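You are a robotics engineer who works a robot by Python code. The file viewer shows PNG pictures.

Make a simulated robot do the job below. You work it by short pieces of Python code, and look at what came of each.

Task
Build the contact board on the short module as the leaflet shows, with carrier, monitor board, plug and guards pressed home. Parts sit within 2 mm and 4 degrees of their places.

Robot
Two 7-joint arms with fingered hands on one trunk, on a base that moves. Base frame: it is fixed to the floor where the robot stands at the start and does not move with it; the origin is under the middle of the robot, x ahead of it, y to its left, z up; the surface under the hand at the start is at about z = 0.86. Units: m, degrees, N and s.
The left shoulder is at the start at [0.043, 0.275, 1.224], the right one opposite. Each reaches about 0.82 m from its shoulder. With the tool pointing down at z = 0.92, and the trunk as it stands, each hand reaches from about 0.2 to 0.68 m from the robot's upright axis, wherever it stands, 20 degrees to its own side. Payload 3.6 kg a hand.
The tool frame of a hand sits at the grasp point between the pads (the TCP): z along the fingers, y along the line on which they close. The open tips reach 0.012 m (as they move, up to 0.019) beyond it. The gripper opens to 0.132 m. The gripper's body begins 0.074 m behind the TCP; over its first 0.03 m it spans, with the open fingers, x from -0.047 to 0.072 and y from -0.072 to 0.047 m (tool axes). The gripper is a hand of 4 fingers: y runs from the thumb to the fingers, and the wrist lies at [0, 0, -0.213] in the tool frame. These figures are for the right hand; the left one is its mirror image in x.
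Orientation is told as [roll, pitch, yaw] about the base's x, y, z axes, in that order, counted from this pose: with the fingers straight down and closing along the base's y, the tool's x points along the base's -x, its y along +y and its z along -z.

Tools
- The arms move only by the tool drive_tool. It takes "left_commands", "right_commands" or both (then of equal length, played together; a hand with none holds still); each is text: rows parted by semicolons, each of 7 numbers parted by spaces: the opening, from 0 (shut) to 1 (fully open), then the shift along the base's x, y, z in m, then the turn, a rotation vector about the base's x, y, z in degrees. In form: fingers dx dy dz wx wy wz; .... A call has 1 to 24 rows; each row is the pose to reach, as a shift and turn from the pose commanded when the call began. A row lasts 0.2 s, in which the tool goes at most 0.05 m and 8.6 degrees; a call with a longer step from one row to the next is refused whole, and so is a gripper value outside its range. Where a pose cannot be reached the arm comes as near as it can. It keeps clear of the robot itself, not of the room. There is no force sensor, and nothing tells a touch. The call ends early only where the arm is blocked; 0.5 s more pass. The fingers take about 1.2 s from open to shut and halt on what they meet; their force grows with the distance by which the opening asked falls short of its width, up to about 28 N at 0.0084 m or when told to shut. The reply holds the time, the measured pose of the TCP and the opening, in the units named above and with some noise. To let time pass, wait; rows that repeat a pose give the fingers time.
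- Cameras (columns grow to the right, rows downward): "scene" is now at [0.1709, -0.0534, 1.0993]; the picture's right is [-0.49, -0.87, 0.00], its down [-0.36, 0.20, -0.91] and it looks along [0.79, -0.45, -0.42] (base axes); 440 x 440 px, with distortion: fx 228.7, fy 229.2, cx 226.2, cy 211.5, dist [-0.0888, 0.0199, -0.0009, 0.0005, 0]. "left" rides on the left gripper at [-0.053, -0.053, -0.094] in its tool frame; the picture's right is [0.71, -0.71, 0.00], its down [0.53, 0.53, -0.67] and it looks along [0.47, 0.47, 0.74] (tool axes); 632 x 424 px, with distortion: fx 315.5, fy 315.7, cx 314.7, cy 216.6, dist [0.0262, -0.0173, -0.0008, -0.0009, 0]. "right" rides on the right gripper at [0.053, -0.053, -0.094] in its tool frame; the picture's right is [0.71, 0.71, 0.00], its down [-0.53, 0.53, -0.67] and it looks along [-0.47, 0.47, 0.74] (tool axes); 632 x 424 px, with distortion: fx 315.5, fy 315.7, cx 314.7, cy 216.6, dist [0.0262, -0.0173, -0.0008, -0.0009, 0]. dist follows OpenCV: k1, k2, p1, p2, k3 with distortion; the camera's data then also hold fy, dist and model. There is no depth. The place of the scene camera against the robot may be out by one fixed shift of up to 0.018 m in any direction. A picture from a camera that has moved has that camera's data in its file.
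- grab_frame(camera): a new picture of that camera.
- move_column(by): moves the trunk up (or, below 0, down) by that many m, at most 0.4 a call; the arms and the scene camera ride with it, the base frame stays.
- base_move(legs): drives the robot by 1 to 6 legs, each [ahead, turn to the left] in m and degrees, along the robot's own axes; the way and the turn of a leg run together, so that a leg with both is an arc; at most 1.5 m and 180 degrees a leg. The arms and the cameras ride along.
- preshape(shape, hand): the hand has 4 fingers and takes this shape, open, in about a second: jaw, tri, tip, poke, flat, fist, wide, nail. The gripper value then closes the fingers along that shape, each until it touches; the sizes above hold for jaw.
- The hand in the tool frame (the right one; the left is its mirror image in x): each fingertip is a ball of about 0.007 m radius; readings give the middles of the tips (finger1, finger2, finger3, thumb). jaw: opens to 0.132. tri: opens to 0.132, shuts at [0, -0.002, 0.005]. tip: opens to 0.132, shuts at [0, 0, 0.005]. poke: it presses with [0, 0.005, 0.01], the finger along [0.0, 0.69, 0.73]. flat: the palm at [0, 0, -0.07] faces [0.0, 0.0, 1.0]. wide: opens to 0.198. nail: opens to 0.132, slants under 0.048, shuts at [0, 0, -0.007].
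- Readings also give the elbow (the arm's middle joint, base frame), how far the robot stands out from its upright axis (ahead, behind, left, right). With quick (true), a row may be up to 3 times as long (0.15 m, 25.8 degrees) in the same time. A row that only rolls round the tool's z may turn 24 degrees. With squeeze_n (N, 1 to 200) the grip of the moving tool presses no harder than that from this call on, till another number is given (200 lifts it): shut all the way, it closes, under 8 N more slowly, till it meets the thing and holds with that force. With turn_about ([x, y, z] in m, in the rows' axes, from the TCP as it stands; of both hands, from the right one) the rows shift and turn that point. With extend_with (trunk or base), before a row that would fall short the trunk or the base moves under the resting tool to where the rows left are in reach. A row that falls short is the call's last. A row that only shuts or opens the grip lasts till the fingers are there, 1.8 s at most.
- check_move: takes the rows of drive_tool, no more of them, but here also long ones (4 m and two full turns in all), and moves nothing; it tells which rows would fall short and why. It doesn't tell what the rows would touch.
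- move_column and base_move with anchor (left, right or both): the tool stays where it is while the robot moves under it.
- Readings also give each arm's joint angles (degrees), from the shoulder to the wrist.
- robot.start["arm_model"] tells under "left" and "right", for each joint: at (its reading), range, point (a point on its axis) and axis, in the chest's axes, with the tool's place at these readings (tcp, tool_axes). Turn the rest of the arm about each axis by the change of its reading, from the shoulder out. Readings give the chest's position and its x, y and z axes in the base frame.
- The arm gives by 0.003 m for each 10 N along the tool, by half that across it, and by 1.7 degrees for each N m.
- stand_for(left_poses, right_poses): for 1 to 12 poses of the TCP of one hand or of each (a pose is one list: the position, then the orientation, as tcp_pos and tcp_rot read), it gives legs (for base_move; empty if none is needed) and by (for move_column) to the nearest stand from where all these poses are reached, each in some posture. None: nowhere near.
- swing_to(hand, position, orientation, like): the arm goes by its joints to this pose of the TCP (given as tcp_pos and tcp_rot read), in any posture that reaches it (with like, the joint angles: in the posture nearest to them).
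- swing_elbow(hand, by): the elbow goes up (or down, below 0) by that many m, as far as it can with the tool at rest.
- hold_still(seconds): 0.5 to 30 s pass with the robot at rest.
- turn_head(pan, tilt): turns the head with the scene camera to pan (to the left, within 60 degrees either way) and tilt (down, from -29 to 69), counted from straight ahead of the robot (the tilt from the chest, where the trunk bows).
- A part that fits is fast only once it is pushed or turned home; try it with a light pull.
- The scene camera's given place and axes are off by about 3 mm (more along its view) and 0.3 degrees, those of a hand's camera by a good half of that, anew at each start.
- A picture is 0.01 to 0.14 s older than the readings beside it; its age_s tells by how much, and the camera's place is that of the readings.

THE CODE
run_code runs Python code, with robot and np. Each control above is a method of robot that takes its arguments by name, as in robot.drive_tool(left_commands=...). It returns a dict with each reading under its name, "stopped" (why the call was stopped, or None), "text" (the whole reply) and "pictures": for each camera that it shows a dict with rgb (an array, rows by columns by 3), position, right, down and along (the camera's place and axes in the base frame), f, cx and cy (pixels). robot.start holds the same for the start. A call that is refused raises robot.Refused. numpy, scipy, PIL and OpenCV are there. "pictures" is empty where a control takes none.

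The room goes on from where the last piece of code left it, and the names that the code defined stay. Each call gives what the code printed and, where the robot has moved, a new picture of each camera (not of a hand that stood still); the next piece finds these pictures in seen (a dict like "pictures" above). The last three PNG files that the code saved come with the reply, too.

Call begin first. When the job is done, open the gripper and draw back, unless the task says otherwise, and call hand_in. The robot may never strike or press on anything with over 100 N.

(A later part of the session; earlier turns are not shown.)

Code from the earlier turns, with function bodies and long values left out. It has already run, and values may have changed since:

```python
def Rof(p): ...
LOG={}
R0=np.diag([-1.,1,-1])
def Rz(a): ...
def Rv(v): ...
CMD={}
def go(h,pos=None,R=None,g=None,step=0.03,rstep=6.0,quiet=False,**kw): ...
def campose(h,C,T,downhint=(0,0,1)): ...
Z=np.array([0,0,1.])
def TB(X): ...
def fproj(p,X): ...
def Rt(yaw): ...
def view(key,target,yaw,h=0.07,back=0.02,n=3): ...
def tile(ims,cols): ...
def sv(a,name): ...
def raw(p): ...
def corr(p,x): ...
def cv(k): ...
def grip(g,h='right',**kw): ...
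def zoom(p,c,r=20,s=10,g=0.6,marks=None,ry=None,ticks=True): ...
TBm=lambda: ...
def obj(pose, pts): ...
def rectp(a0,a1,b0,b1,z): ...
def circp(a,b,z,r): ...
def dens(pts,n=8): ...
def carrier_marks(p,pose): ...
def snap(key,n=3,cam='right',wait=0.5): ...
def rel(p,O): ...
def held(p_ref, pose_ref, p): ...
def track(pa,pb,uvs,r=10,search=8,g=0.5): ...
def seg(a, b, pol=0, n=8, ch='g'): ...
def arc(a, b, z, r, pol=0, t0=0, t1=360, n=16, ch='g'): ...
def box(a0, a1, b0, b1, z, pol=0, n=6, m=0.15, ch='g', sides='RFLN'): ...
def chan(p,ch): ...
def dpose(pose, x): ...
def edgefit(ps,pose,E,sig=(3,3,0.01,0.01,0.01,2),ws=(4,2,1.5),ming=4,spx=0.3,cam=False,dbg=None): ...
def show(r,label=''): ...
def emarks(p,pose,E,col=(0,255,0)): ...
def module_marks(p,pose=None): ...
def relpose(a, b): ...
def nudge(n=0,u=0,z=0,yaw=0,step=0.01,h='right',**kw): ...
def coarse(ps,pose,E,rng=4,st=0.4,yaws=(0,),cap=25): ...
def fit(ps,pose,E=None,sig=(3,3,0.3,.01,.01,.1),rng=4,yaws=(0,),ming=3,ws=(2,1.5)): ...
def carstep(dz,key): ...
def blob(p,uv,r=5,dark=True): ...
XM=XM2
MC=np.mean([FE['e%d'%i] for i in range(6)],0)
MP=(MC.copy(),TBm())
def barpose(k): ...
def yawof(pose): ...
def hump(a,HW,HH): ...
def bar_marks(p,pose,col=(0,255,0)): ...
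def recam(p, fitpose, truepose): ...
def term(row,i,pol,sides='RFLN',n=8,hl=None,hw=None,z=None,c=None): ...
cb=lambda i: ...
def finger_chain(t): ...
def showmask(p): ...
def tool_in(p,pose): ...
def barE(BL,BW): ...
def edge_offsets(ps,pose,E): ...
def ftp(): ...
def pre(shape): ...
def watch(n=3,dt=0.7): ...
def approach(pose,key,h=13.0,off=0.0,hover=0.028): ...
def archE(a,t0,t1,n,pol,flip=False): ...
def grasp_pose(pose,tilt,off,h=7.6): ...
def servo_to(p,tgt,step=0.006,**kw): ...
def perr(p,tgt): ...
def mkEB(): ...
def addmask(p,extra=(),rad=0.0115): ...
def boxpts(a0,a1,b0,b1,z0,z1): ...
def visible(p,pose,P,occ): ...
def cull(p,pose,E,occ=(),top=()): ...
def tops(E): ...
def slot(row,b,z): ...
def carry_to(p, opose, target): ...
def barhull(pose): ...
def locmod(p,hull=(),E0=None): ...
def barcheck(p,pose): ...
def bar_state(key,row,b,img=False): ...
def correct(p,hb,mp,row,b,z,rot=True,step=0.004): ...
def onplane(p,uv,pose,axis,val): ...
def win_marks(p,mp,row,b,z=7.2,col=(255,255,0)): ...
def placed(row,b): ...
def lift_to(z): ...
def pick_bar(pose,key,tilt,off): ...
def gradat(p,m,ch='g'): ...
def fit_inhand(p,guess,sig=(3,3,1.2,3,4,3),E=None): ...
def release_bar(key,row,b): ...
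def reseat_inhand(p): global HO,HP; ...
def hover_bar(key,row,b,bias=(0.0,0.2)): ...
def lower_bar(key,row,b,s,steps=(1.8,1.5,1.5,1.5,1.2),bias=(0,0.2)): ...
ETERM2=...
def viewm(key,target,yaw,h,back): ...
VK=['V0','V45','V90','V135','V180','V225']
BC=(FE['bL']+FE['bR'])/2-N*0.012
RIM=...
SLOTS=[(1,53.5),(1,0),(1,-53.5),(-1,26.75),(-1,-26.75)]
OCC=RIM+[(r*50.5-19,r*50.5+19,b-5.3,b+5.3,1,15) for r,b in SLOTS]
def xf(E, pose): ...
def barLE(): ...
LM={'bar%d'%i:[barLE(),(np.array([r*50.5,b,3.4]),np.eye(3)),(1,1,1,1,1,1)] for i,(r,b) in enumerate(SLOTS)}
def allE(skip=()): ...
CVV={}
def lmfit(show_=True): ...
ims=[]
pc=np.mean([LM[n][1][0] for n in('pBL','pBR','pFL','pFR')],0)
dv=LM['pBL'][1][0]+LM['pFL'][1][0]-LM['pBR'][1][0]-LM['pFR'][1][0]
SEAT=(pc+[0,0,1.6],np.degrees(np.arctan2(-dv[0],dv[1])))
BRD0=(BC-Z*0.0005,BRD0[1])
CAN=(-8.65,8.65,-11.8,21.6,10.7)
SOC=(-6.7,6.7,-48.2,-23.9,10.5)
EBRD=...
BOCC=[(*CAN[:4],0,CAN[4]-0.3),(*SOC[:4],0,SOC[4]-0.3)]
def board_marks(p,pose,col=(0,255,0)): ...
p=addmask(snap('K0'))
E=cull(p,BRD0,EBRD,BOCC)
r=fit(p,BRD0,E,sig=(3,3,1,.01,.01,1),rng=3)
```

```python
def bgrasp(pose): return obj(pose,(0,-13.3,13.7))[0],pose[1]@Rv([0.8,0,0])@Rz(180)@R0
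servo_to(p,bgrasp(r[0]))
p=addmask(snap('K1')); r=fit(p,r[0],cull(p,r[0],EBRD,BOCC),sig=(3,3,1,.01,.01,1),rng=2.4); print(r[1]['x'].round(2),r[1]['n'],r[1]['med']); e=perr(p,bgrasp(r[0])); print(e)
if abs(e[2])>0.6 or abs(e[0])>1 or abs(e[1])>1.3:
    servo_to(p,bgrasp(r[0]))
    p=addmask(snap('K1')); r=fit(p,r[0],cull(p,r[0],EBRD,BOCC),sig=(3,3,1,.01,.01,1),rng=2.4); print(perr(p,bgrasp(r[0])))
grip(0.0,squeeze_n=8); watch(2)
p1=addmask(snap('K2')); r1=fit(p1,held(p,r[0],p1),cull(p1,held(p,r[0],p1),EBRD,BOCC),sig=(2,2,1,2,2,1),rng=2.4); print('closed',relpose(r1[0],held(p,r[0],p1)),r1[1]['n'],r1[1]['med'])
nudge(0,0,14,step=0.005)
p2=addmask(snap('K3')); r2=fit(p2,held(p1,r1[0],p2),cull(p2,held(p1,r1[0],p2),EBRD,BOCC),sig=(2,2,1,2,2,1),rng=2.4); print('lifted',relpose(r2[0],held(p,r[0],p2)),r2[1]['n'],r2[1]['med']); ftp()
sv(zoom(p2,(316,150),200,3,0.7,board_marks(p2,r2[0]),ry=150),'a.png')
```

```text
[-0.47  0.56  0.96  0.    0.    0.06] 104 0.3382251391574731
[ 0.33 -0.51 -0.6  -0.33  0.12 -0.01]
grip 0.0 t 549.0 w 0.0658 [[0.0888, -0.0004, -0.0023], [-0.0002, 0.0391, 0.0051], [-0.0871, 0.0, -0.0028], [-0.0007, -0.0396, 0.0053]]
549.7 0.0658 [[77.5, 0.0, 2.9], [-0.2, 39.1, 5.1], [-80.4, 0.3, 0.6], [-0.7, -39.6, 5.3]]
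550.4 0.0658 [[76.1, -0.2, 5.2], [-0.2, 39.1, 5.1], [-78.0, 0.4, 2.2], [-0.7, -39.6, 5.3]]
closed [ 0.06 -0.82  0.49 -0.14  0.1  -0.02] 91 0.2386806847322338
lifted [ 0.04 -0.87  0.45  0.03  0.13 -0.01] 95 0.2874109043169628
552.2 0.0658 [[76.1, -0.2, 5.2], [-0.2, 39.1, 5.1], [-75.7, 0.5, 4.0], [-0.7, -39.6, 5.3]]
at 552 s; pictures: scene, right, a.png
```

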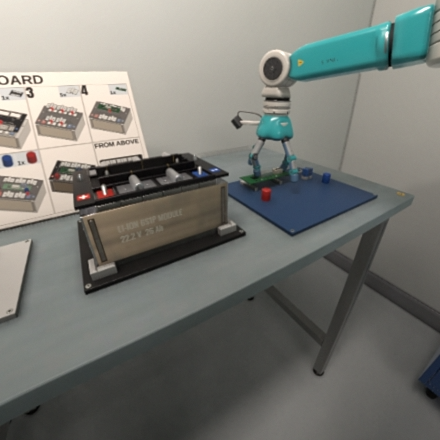

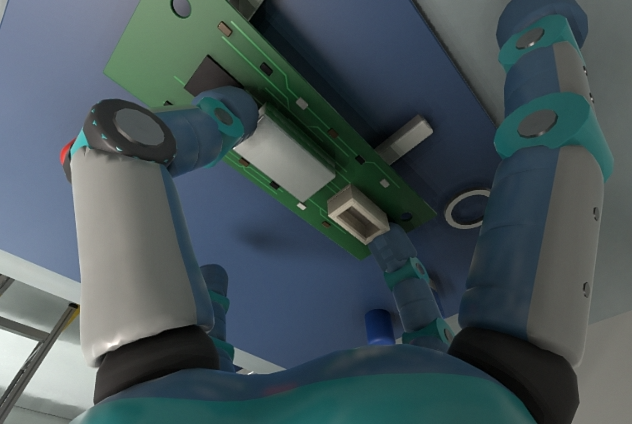

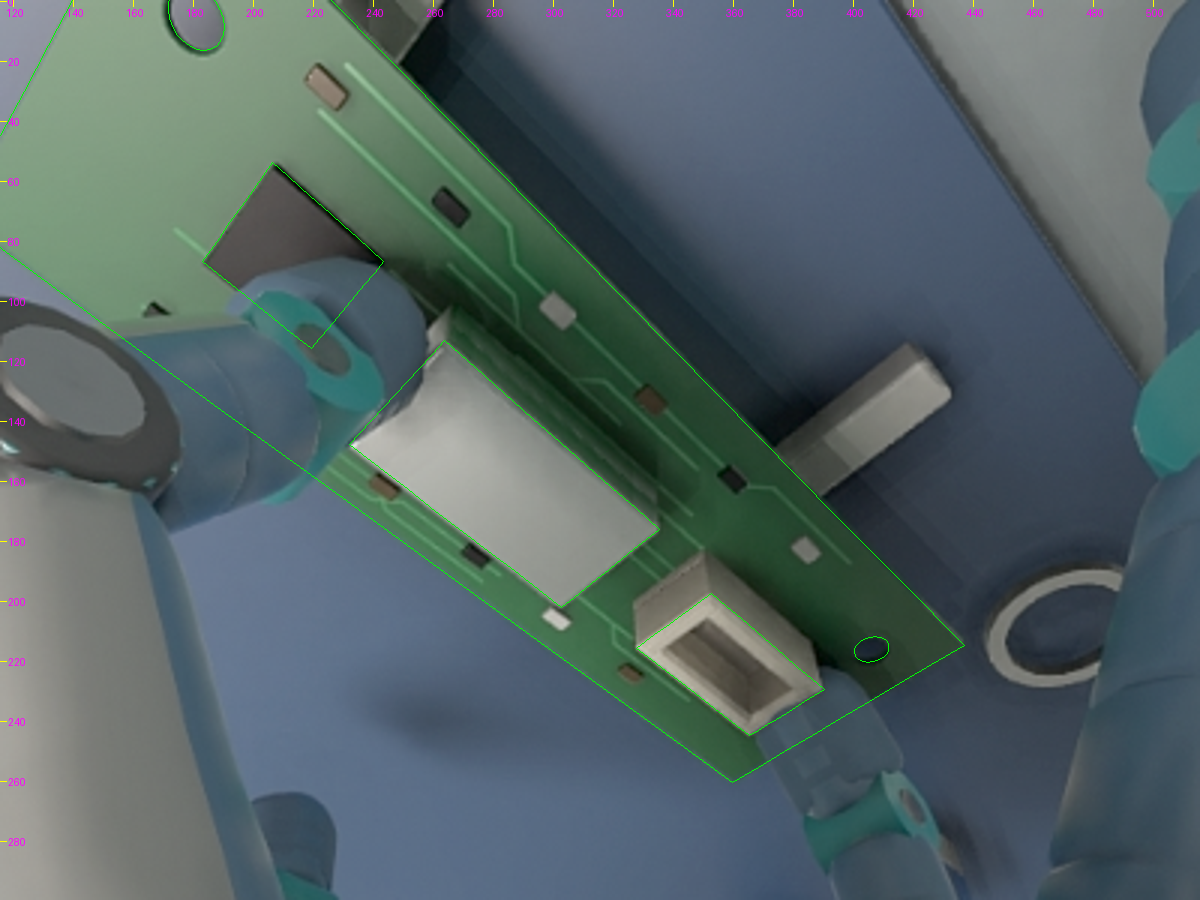

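```python
HP,HO=p2,r2[0]
def seatpose(mp,z,dn=0,du=0): return obj(mp,(SEAT[0][0]+dn,SEAT[0][1]+du,z))[0],mp[1]@Rz(SEAT[1])
def brdhull(pose): return [obj(pose,boxpts(-23,23,-65.5,65.5,-2,0.5)),obj(pose,boxpts(-9.5,9.5,-49,22.5,0,11.5))]
def pin_marks(p,mp): return [(fproj(p,obj(mp,l)),(255,0,255)) for n in('pBL','pBR') for o in [LM[n][1][0]] for l in (circp(o[0],o[1],o[2],4.1),[(o[0],o[1],14.8)])]
def brd_state(key,img=False):
    p=addmask(snap(key,2)); hb=held(HP,HO,p)
    rb=fit(p,hb,cull(p,hb,EBRD,BOCC),sig=(1,1,.7,1,1,1),rng=1.6); slip=relpose(rb[0],hb)
    addmask(p,brdhull(hb)); E=cull(p,MP,allE(),OCC); rm=fit(p,MP,E,sig=(3,3,1,.05,.05,.1),rng=3.2)
    e=relpose(rb[0],seatpose(rm[0],0))
    print(key,'brd',e,'slip',slip,rb[1]['n'],'mod',rm[1]['x'][:3].round(1),rm[1]['n'],round(rm[1]['med'],2),'cmdz',round((CMD['right'][0]-MC)[2]*1e3,1),'tcpz',round((p['tcp'][0]-MC)[2]*1e3,1))
    if img: sv(zoom(p,(316,150),220,3,0.6,board_marks(p,rb[0])+emarks(p,rm[0],E,(255,0,255))+pin_marks(p,rm[0]),ry=150),'a.png')
    return p,rb[0],rm[0],e
lift_to(1.035)
go('right',*carry_to(HP,HO,seatpose(MP,58)),step=0.025,quiet=True)
go('right',*carry_to(HP,HO,seatpose(MP,29)),step=0.012,quiet=True)
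s=brd_state('K4',True); ftp()
```

```text
K4 brd [-1.72 -0.06 28.74 -0.08  0.19 -0.14] slip [ 0.09  0.06  0.07  0.07  0.02 -0.07] 96 mod [ 1.4  1.6 -1. ] 133 0.19 cmdz 41.7 tcpz 41.7
558.3 0.0658 [[76.1, -0.2, 5.2], [-0.2, 39.1, 5.1], [-74.6, -0.3, 3.9], [-0.7, -39.6, 5.3]]
at 558 s; pictures: scene, right, a.png
```

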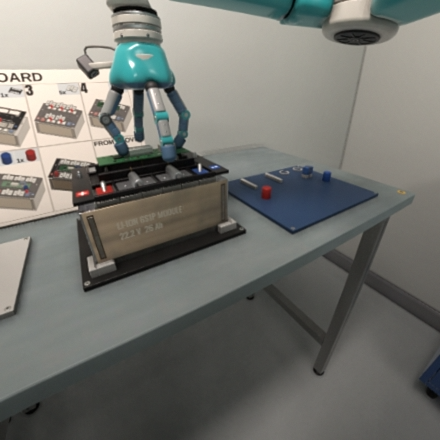

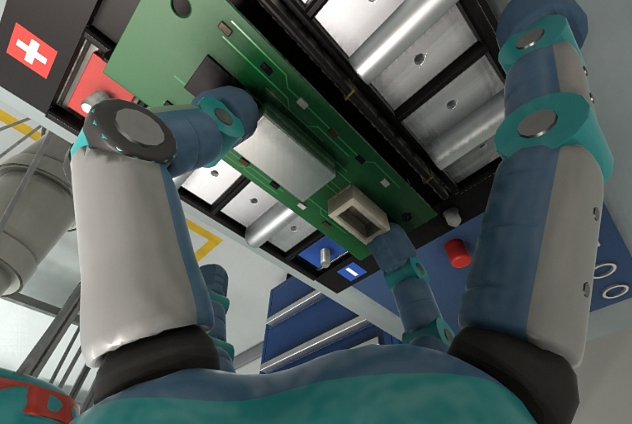

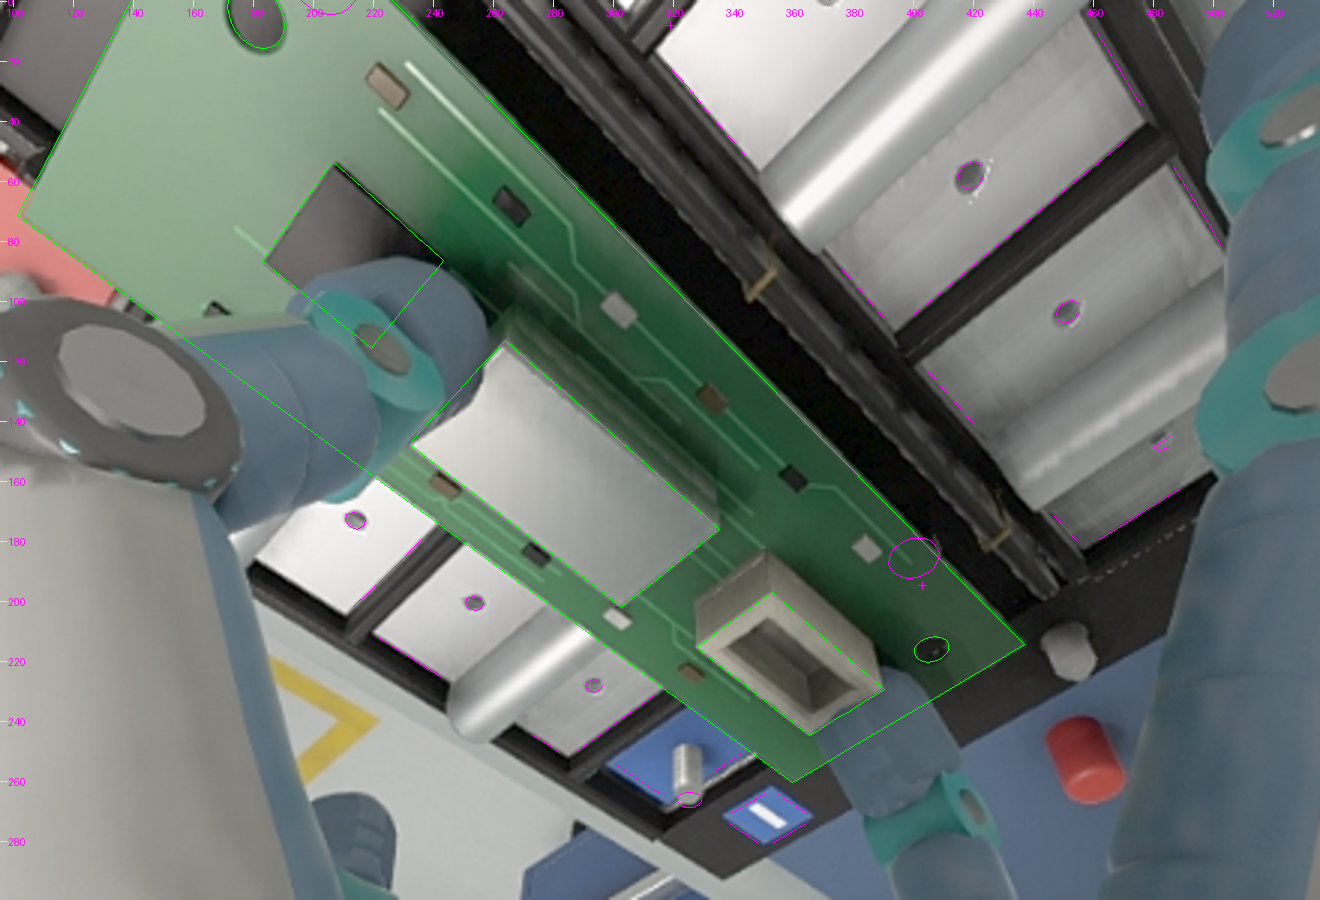

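```python
def brd_move(s,z,g=1.0,rot=False):
    p,b,mp,e=s; t=seatpose(mp,z,(1-g)*e[0],(1-g)*e[1])
    servo_to(p,carry_to(p,b,(t[0],t[1] if rot else b[1])),step=0.004)
brd_move(s,23,1.0,True); s=brd_state('K5')
brd_move(s,19.5,0.6); s=brd_state('K6')
brd_move(s,17.3,0.6); s=brd_state('K7',True)
```

```text
K5 brd [ 0.35  0.25 22.92 -0.37  0.93 -0.07] slip [ 0.11  0.11  0.29 -0.21  0.77 -0.02] 93 mod [ 0.1  1.2 -0.6] 140 0.24 cmdz 35.9 tcpz 36.5
K6 brd [ 0.92  0.52 21.39 -0.18  1.36 -0.04] slip [ 0.06  0.1   0.27 -0.08  1.09 -0.06] 92 mod [-0.5  0.3  0.3] 135 0.53 cmdz 32.5 tcpz 33.6
K7 brd [-0.78 -0.29 15.86 -0.42  1.16  0.08] slip [ 0.07  0.11  0.31 -0.24  1.08  0.03] 93 mod [1.3 0.5 0.3] 136 0.29 cmdz 28.4 tcpz 30.9
at 562 s; pictures: scene, right, a.png
```

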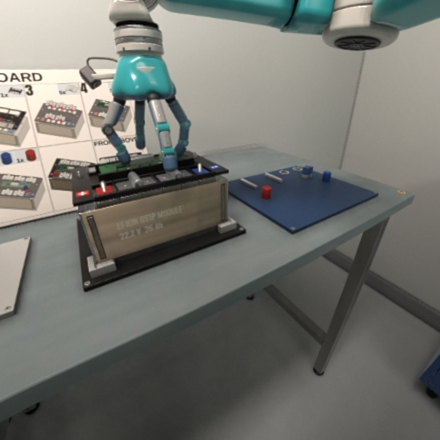

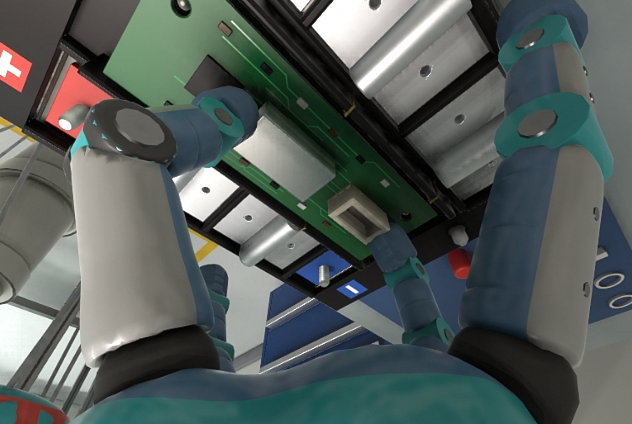

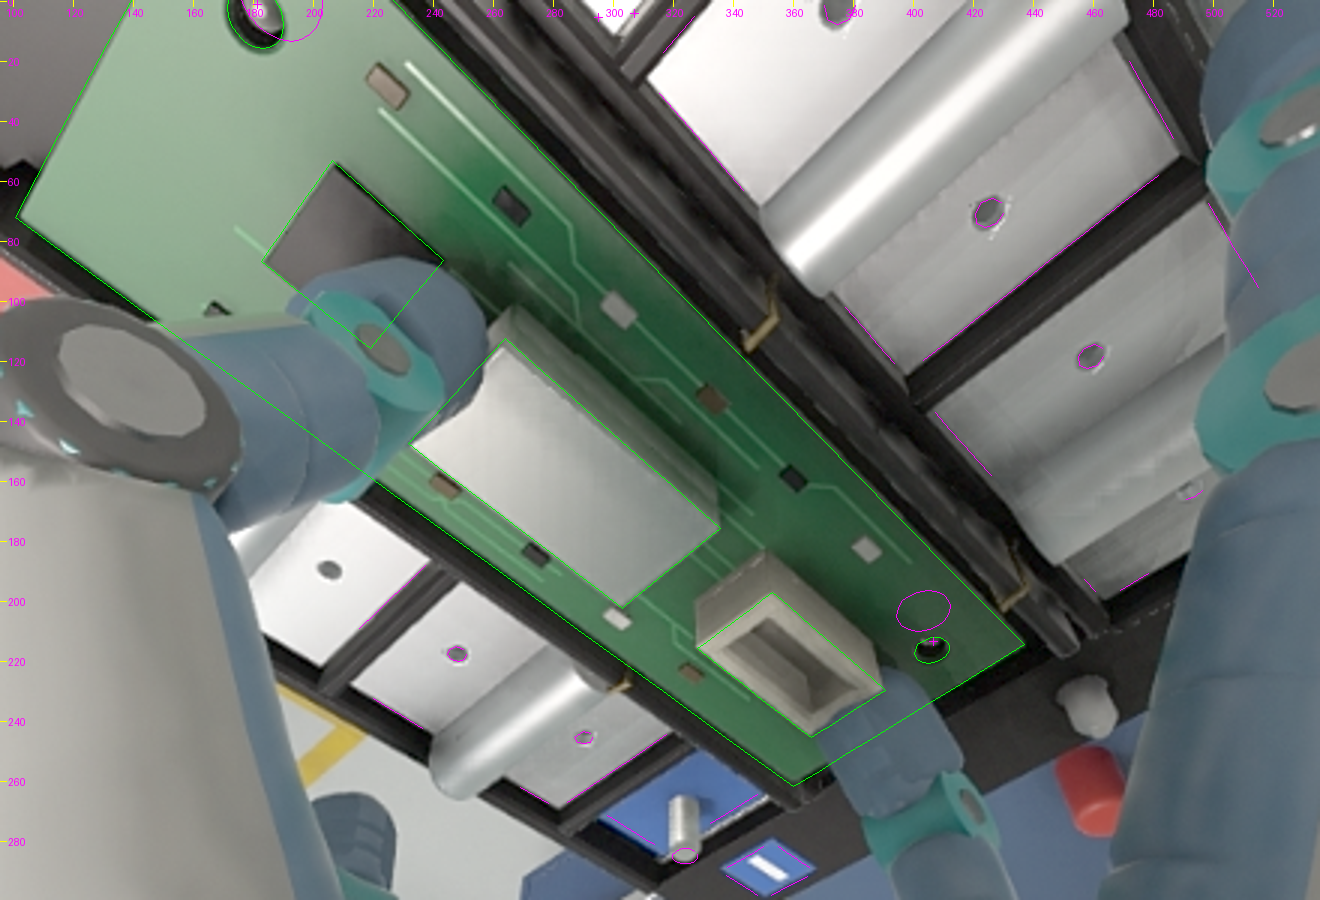

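```python
nudge(0.5,0.2,-1.2,step=0.003); s=brd_state('K8')
for i in range(3):
    nudge(0,0,-1.7,step=0.003); s=brd_state('K9_%d'%i)
p=s[0]; sv(zoom(p,(316,150),220,3,0.6,None,ry=150),'a.png')
```

```text
K8 brd [-0.07 -0.14 15.25  0.03  1.25  0.08] slip [ 0.01  0.1   0.21 -0.05  1.16 -0.01] 91 mod [ 0.4  0.  -0.1] 127 0.31 cmdz 27.2 tcpz 28.4
K9_0 brd [-0.69 -0.03 12.83 -0.25  0.64 -0.01] slip [ 0.09  0.07  0.17 -0.09  0.51 -0.01] 88 mod [0.2 1.6 0.5] 128 0.28 cmdz 25.5 tcpz 27.1
K9_1 brd [-0.15 -0.59 10.97 -0.36 -0.18  0.15] slip [ 0.23  0.12  0.28 -0.19 -0.26  0.13] 92 mod [1.7 1.6 0.4] 125 0.29 cmdz 23.8 tcpz 23.7
K9_2 brd [-0.74 -0.7   9.91 -0.23  0.88  0.03] slip [ 0.1   0.12  0.3  -0.12  0.72  0.06] 89 mod [ 1.9  0.2 -0.1] 121 0.21 cmdz 22.1 tcpz 22.8
at 566 s; pictures: scene, right, a.png
```

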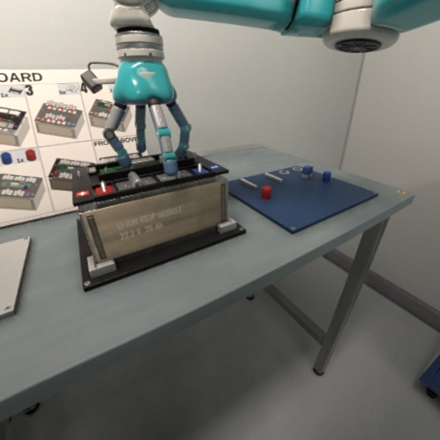

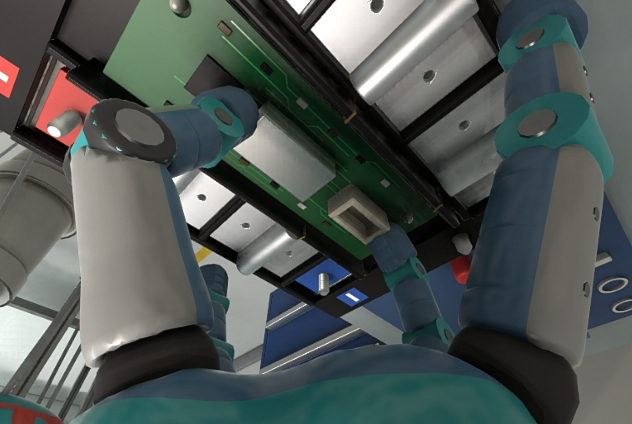

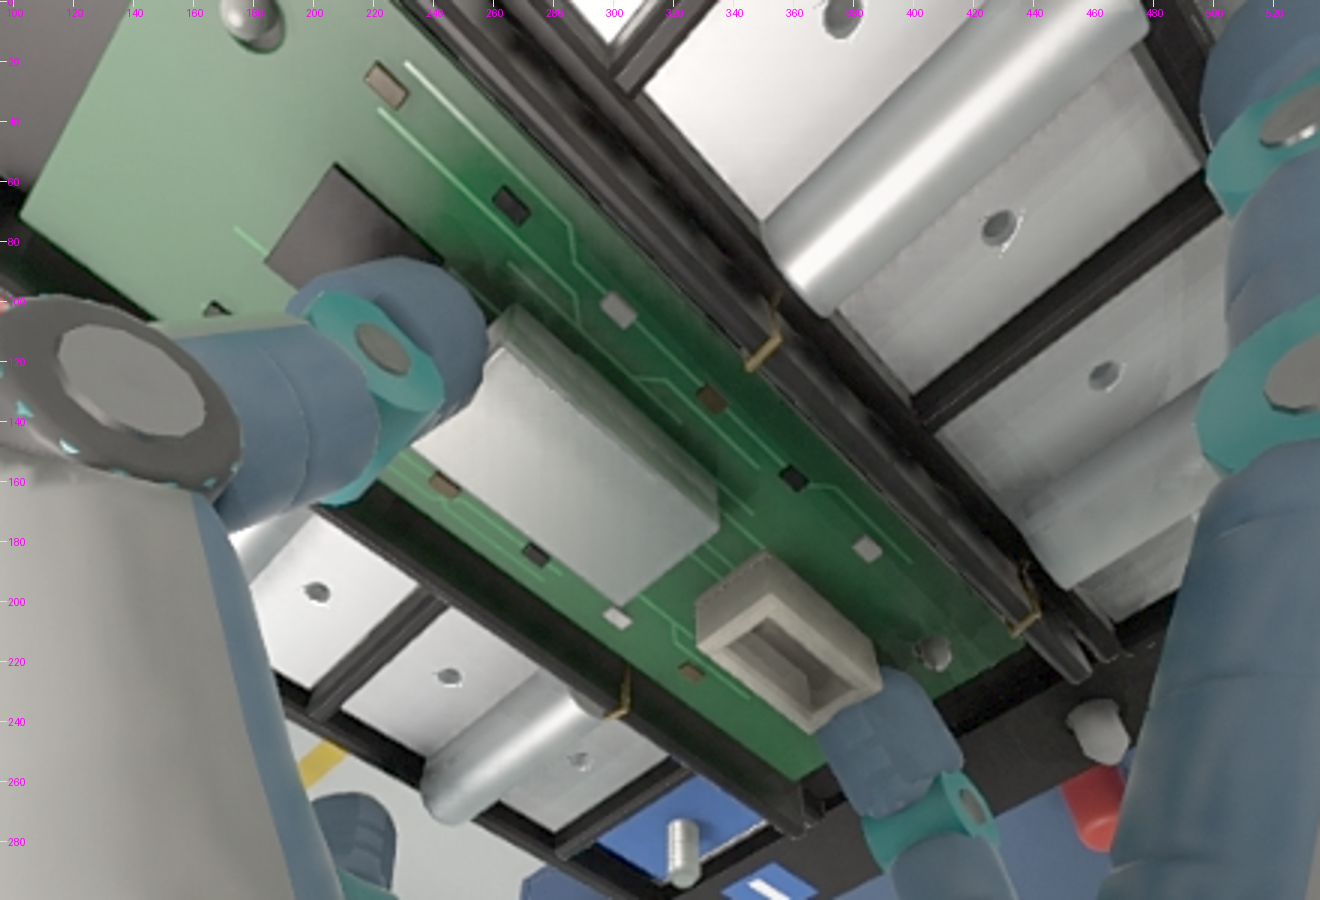

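```python
import inspect
print(CMD)
print(TB(CMD['right'][0]) if isinstance(CMD,dict) else None)
```

```text
{'left': (array([0.5152, 0.178 , 1.1711]), array([[-0.974 , -0.2267, -0.0004],
       [-0.2267,  0.974 ,  0.0017],
       [ 0.    ,  0.0017, -1.    ]])), 'right': (array([ 0.5214, -0.3067,  0.9842]), array([[ 0.9566, -0.2914,  0.006 ],
       [-0.2914, -0.9566,  0.0077],
       [ 0.0035, -0.0091, -1.    ]]))}
[ 0.5879 -0.1425  0.9842]
at 566 s; pictures: none, as the robot has not moved
```

```python
nudge(0,0,-1.7,step=0.003); s=brd_state('K10')
nudge(0,0,-1.7,step=0.003); s=brd_state('K11',True); ftp()
```

```text
K10 brd [-0.63 -0.38  9.93 -0.29  1.34  0.12] slip [ 0.01 -0.09  0.87 -0.12  1.27  0.1 ] 91 mod [1.5 0.9 0.4] 122 0.29 cmdz 20.4 tcpz 23.7
K11 brd [-0.21 -0.2   9.97 -0.12  1.38  0.06] slip [ 0.11  0.    1.1  -0.06  1.57  0.08] 89 mod [0.7 0.7 0.3] 123 0.26 cmdz 18.7 tcpz 23.5
567.6 0.0655 [[76.1, -0.2, 5.2], [-0.2, 39.1, 5.1], [-74.6, -0.3, 3.9], [-0.7, -39.6, 5.3]]
at 568 s; pictures: scene, a.png
```

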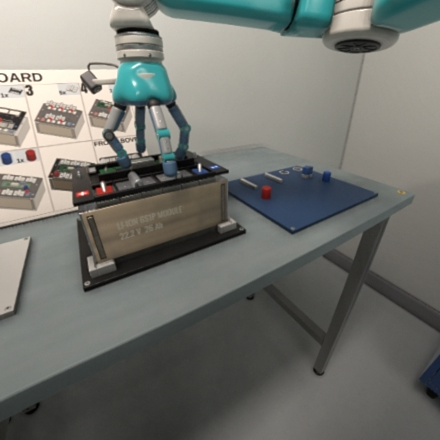

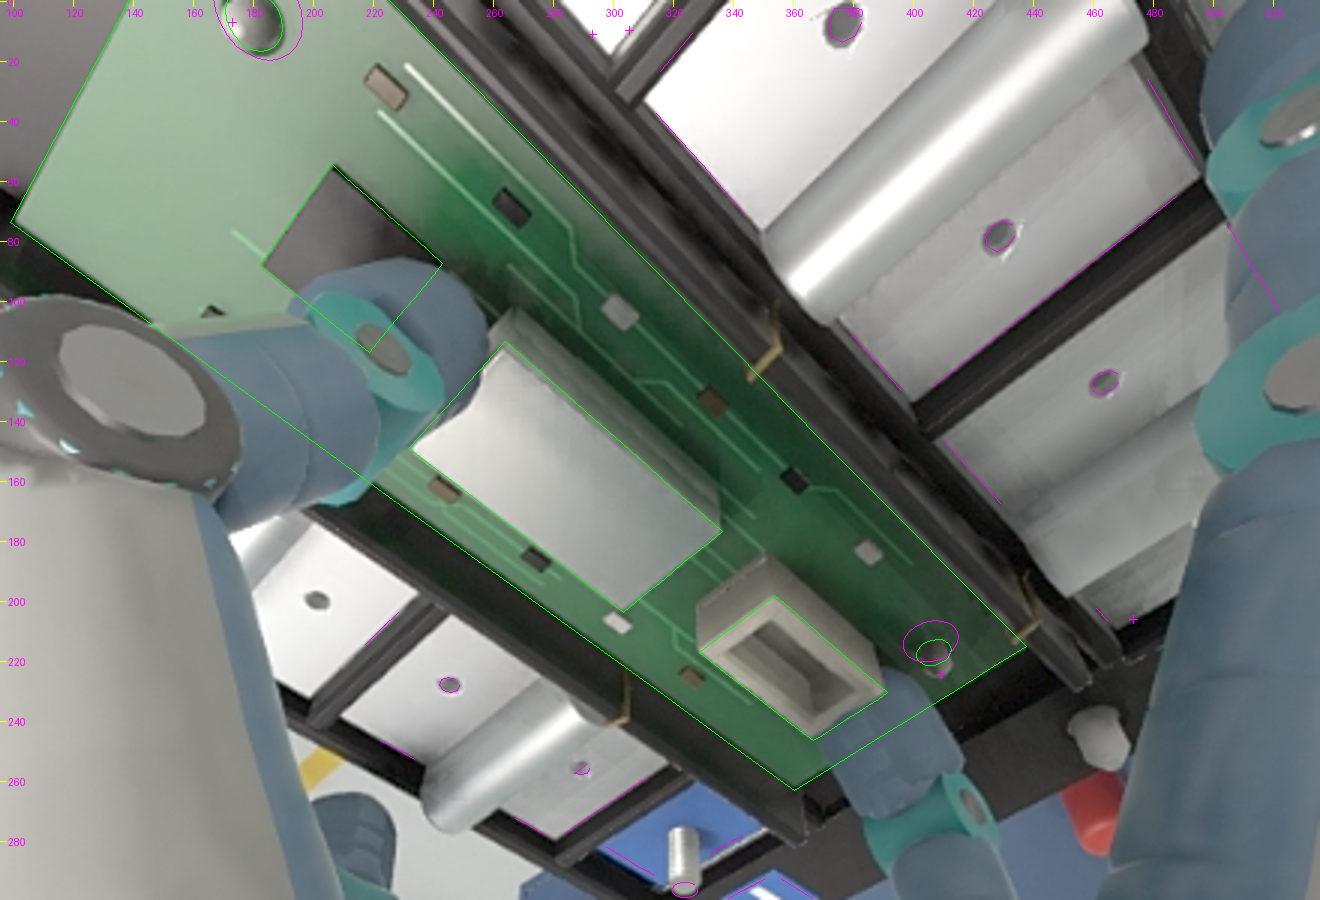

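```python
for i in range(3):
    nudge(0,0,-2,step=0.003); s=brd_state('K12_%d'%i,i==2); ftp()
```

```text
K12_0 brd [-0.36 -0.2   9.88  0.08  1.24  0.13] slip [-0.02 -0.05  1.34  0.24  1.5   0.16] 77 mod [0.7 0.6 0.3] 121 0.28 cmdz 16.7 tcpz 23.2
568.6 0.0656 [[76.1, -0.2, 5.2], [-0.2, 39.1, 5.1], [-74.6, -0.3, 3.9], [-0.7, -39.6, 5.3]]
K12_1 brd [-0.22 -0.22  9.88  0.05  1.44  0.02] slip [ 0.06 -0.19  1.55  0.25  1.73  0.09] 85 mod [0.6 0.7 0.3] 125 0.28 cmdz 14.7 tcpz 21.6
569.5 0.0662 [[76.1, -0.2, 5.2], [0.0, 39.3, 4.1], [-74.6, -0.3, 3.9], [-0.7, -39.6, 5.3]]
K12_2 brd [-0.28 -0.25  9.76  0.17  1.55 -0.07] slip [ 0.02 -0.45  1.79  0.42  1.89 -0.02] 88 mod [-0.6 -0.3  0.5] 121 0.24 cmdz 12.7 tcpz 21.3
570.4 0.0665 [[76.1, -0.2, 5.2], [0.2, 39.3, 3.6], [-74.6, -0.3, 3.9], [-0.7, -39.6, 5.3]]
at 570 s; pictures: scene, a.png
```

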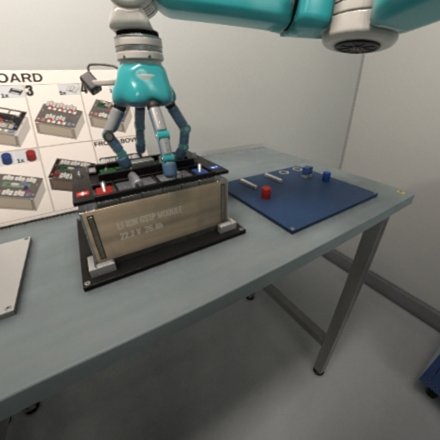

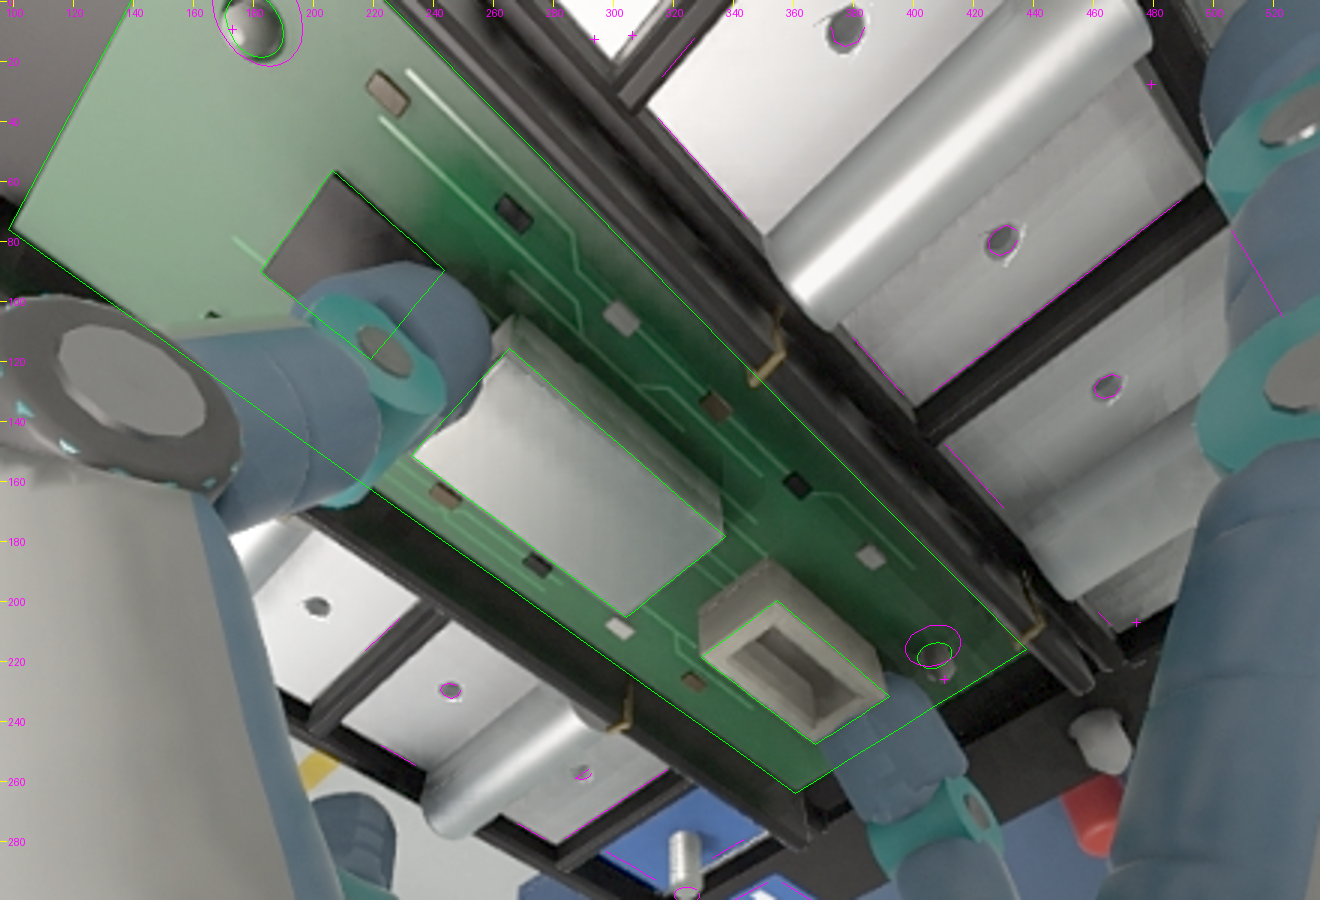

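```python
nudge(0,0,9,step=0.004); s=brd_state('K13_0'); ftp()
for i in range(3):
    nudge(0,0,1.3,step=0.003); s=brd_state('K13_%d'%(i+1),i==2); ftp()
```

```text
K13_0 brd [-0.21 -0.23  9.9  -0.07  1.35  0.03] slip [ 0.15 -0.01  0.5  -0.02  1.36  0.07] 88 mod [ 1.1  1.  -0.1] 124 0.27 cmdz 21.7 tcpz 22.0
572.0 0.066 [[76.1, -0.2, 5.2], [-0.3, 38.1, 5.0], [-74.6, -0.3, 3.9], [-0.7, -39.6, 5.3]]
K13_1 brd [-0.17 -0.17  9.95 -0.35  1.23  0.06] slip [ 0.24  0.11  0.06 -0.23  1.2   0.11] 87 mod [ 1.1  1.  -0.1] 121 0.22 cmdz 23.0 tcpz 22.5
572.9 0.0659 [[76.1, -0.2, 5.2], [-0.3, 38.1, 5.0], [-74.6, -0.3, 3.9], [-0.7, -39.6, 5.3]]
K13_2 brd [-0.22 -0.18  9.87 -0.15  1.31  0.08] slip [ 0.15  0.15 -0.23  0.    1.26  0.12] 88 mod [1.3 0.6 0.1] 123 0.26 cmdz 24.3 tcpz 23.5
573.6 0.0659 [[76.1, -0.2, 5.2], [-0.3, 38.1, 5.0], [-74.6, -0.3, 3.9], [-0.3, -40.1, 4.5]]
K13_3 brd [-0.2  -0.18  9.88 -0.25  1.26  0.06] slip [ 0.14  0.32 -0.7  -0.09  1.16  0.12] 91 mod [1.4 0.5 0.1] 121 0.22 cmdz 25.6 tcpz 25.5
574.5 0.0655 [[76.1, -0.2, 5.2], [-0.3, 38.1, 5.0], [-74.6, -0.3, 3.9], [-0.3, -40.1, 4.5]]
at 574 s; pictures: scene, a.png
```

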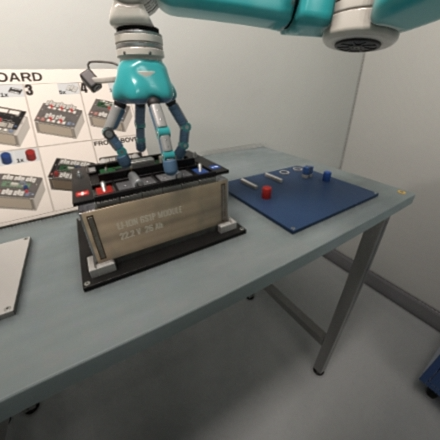

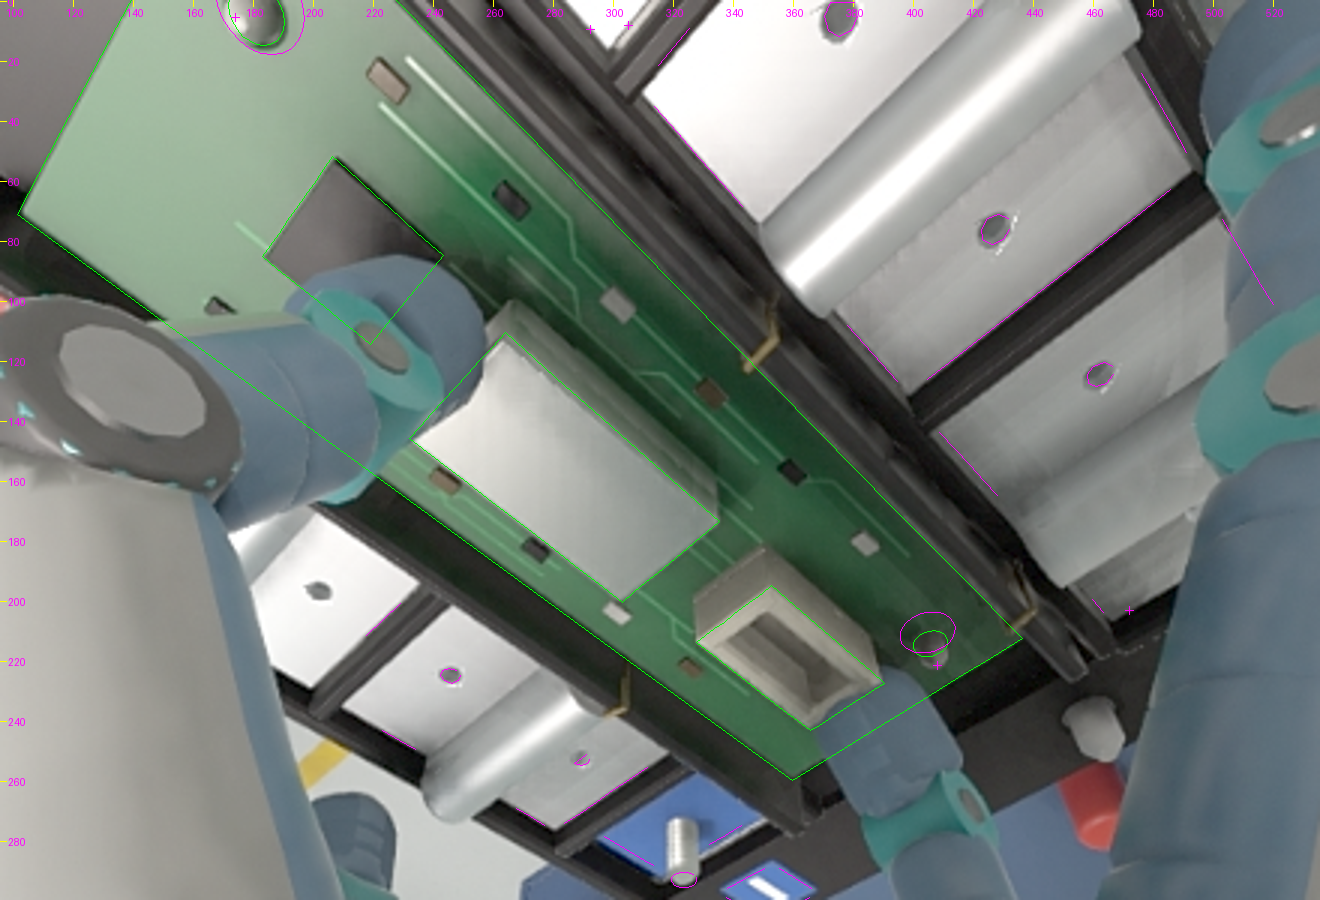

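```python
nudge(0,0,-2.2,step=0.003)
grip(0.58); watch(1)
s=brd_state('K14')
nudge(0,0,12,step=0.006); 
lift_to(1.04)
print(list(LOG.keys()))
```

```text
grip 0.58 t 576.5 w 0.0766 [[0.0962, -0.0002, -0.0092], [0.0002, 0.0453, 0.005], [-0.0959, -0.0003, -0.008], [-0.0002, -0.0454, 0.0053]]
577.2 0.0766 [[96.2, -0.2, -9.2], [0.2, 45.3, 5.0], [-96.2, -0.1, -9.7], [-0.2, -45.4, 5.3]]
K14 brd [-0.04 -0.11 10.1  -0.09  1.24  0.05] slip [ 0.58  0.37 -0.75  0.13  1.29 -0.  ] 97 mod [ 1.2  0.4 -0.2] 124 0.36 cmdz 23.4 tcpz 25.5
['s1', 's2', 'L0', 's3', 'r3', 'L1', 'L2', 'M0', 'M90', 'M180', 'M270', 'M225', 'M135', 'M45', 'MT1', 'MT2', 'T0', 'T1', 'T2', 'T3', 'T4', 'T5', 'T6', 'T7', 'T8', 'T9', 'T10', 'T11', 'T12', 'T13', 'T14', 'TT1', 'TA135', 'TA45', 'TA0', 'N45', 'N135', 'CT1', 'C135', 'C180', 'C90', 'C45', 'L3', 'L4', 'C90b', 'F_jaw_0.62', 'F_jaw_0.42', 'F_tri_0.15', 'F_tip_0.42', 'F_tip_0.08', 'F_nail_0.1', 'F_poke_1', 'F_fist_1', 'G0', 'G1', 'G2', 'G3', 'G4', 'G5', 'G6_0', 'G6_1', 'G6_2', 'G6_3', 'G7_0', 'G7_1', 'G7_2', 'G7_3', 'G8_0', 'G8_1', 'G8_2', 'G8_3', 'G9_0', 'G9_1', 'G9_2', 'G9_3', 'G9_4', 'G9_5', 'S135', 'S90', 'S45', 'S0', 'TB90', 'TB180', 'TB270', 'A0', 'A1', 'A2', 'A3', 'A4', 'A5_h', 'A5_g', 'A6_h', 'A6_g', 'A6_l', 'A7', 'A8', 'A9', 'A10', 'A11', 'A12', 'A13', 'A14', 'A15', 'B1_h', 'B1_g', 'B1_l', 'B2', 'B3a', 'B3b0', 'B3b1', 'B3b2', 'B3b3', 'B3c0', 'B3c1', 'B4', 'B4a', 'B4b', 'B4c', 'B4r', 'E1_h', 'E1_g', 'E1_l', 'E3a', 'E3b0', 'E3b1', 'E3b2', 'E3c0', 'E3c1', 'E3d', 'E3e', 'E3f', 'E3g', 'E3r', 'C1_h', 'C1_g', 'C1_l', 'C3a', 'C3b0', 'C3b1', 'C3b2', 'C3b3', 'C3b4', 'C4', 'C4a', 'C4b', 'C4c0', 'C4c1', 'C4c2', 'C4d', 'C4r', 'D1', 'D2', 'D3', 'D4', 'D5_h', 'D5_g', 'D5_l', 'D6a', 'D6b0', 'D6b1', 'D6b2', 'D6b3', 'D6b4', 'D7c0', 'D7c1', 'D7c2', 'D7d', 'D7e', 'D7r', 'V225',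 'V180', 'V135', 'V90', 'V45', 'V0', 'K0', 'K1', 'K2', 'K3', 'K4', 'K5', 'K6', 'K7', 'K8', 'K9_0', 'K9_1', 'K9_2', 'K10', 'K11', 'K12_0', 'K12_1', 'K12_2', 'K13_0', 'K13_1', 'K13_2', 'K13_3', 'K14']
at 579 s; pictures: scene, right
```

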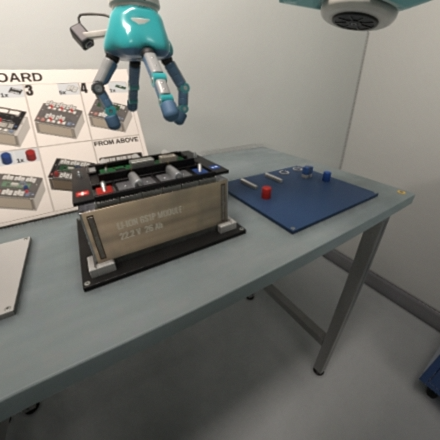

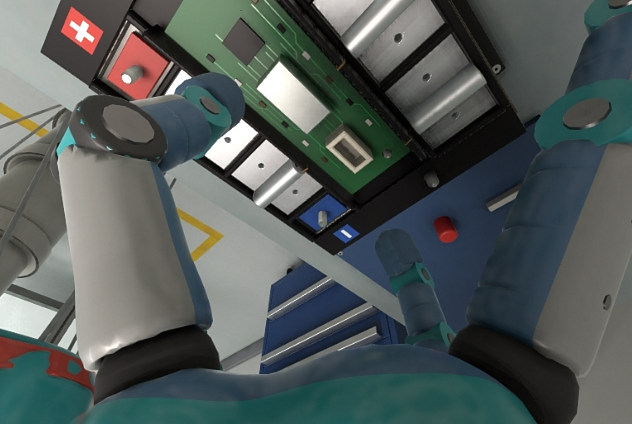

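```python
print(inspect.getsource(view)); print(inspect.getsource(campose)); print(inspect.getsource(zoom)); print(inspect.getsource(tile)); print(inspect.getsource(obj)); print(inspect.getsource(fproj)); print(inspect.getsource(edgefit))
for k in ('V225','V180','V135','V90','V45','V0'):
    print(k,(TB(LOG[k]['tcp'][0]-MC)*1e3).round(0),(TB(LOG[k]['position']-MC)*1e3).round(0))
ims=[]
for k in ('V180','V135','V90','V45'):
    p=cv(k); c=fproj(p,obj(MP,[(0,0,8)]))[0]
    ims.append(zoom(p,c,130,2.6,0.5))
sv(tile(ims,2),'a.png')
```

```text
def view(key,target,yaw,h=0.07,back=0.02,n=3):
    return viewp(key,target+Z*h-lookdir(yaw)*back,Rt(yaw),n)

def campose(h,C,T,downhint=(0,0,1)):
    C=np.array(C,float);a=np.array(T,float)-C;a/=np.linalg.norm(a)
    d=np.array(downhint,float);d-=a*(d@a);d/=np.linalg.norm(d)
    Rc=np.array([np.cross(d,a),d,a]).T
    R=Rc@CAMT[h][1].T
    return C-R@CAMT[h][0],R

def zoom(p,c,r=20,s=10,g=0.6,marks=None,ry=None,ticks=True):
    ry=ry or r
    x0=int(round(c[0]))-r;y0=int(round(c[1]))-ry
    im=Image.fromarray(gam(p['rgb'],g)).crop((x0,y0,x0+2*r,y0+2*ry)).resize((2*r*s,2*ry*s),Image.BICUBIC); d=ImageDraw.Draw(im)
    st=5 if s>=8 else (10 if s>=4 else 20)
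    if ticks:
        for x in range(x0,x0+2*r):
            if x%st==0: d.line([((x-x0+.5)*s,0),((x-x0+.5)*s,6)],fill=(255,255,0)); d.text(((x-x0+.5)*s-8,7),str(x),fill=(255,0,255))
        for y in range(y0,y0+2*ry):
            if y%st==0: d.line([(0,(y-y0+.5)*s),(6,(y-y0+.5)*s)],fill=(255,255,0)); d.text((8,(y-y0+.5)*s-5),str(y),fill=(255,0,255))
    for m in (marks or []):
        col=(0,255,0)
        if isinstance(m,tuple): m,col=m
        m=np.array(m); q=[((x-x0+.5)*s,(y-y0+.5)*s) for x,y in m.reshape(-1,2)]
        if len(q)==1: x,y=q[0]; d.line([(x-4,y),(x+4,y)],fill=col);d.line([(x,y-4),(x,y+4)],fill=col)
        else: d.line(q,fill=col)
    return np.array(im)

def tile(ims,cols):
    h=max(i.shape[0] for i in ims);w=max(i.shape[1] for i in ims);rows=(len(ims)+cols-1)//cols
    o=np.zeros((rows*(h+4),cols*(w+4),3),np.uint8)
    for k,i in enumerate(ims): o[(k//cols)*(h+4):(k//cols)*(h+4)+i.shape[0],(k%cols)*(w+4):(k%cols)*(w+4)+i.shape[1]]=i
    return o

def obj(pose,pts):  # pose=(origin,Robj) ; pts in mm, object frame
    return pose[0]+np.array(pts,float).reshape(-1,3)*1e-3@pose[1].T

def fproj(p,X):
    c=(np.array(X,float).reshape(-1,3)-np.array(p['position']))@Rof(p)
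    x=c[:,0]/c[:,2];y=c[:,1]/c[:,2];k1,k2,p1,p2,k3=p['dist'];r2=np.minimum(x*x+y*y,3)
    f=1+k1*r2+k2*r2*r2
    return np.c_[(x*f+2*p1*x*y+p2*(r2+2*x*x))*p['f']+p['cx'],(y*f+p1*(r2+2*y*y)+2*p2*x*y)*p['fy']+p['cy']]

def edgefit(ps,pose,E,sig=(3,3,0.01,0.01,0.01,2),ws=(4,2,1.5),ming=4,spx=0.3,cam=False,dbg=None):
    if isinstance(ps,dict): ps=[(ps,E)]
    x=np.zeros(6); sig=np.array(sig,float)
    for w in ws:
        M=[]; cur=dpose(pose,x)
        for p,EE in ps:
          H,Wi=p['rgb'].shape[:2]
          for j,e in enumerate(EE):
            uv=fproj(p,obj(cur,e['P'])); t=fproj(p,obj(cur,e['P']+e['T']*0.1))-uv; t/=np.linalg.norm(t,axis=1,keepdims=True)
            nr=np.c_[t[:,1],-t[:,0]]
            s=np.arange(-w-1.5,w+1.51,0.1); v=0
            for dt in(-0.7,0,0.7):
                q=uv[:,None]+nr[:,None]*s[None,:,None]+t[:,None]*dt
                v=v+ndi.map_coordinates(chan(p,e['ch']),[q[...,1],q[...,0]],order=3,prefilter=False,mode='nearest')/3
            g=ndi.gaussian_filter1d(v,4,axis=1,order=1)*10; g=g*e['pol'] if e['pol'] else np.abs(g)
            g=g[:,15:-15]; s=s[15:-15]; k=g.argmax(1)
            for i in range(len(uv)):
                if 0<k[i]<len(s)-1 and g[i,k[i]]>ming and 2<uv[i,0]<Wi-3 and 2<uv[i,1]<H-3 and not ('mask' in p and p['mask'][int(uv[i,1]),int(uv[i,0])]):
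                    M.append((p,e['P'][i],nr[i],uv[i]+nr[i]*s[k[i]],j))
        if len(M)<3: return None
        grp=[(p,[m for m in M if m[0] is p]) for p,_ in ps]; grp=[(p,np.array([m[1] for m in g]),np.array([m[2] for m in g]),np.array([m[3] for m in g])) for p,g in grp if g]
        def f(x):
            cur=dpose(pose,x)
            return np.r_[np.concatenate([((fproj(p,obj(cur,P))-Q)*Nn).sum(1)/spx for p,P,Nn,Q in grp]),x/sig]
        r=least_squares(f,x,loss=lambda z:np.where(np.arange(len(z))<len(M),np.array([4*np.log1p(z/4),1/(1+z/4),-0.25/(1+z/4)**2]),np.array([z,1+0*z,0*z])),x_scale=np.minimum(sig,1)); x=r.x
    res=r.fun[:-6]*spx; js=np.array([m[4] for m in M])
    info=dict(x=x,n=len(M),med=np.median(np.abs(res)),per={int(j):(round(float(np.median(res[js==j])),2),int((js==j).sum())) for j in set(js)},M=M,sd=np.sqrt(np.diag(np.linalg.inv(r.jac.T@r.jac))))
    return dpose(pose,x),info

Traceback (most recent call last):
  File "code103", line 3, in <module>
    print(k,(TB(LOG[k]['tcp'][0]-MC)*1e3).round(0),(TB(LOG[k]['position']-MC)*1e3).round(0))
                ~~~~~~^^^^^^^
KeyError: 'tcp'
at 579 s; pictures: none, as the robot has not moved
```

```python
for k in ('V225','V180','V135','V90','V45','V0'):
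    print(k,(TB(np.array(LOG[k]['position'])-MC)*1e3).round(0))
ims=[]
for k in ('V180','V135','V90','V45'):
    p=cv(k); c=fproj(p,obj(MP,[(0,0,8)]))[0]
    ims.append(zoom(p,c,150,2,0.45,ry=130))
sv(tile(ims,2),'a.png')
```

```text
V225 [ -0. 125. 195.]
V180 [ 80.  82. 195.]
V135 [114.  -2. 193.]
V90 [ 80. -82. 192.]
V45 [  -2. -126.  195.]
V0 [-83. -81. 195.]
at 579 s; pictures: a.png
```

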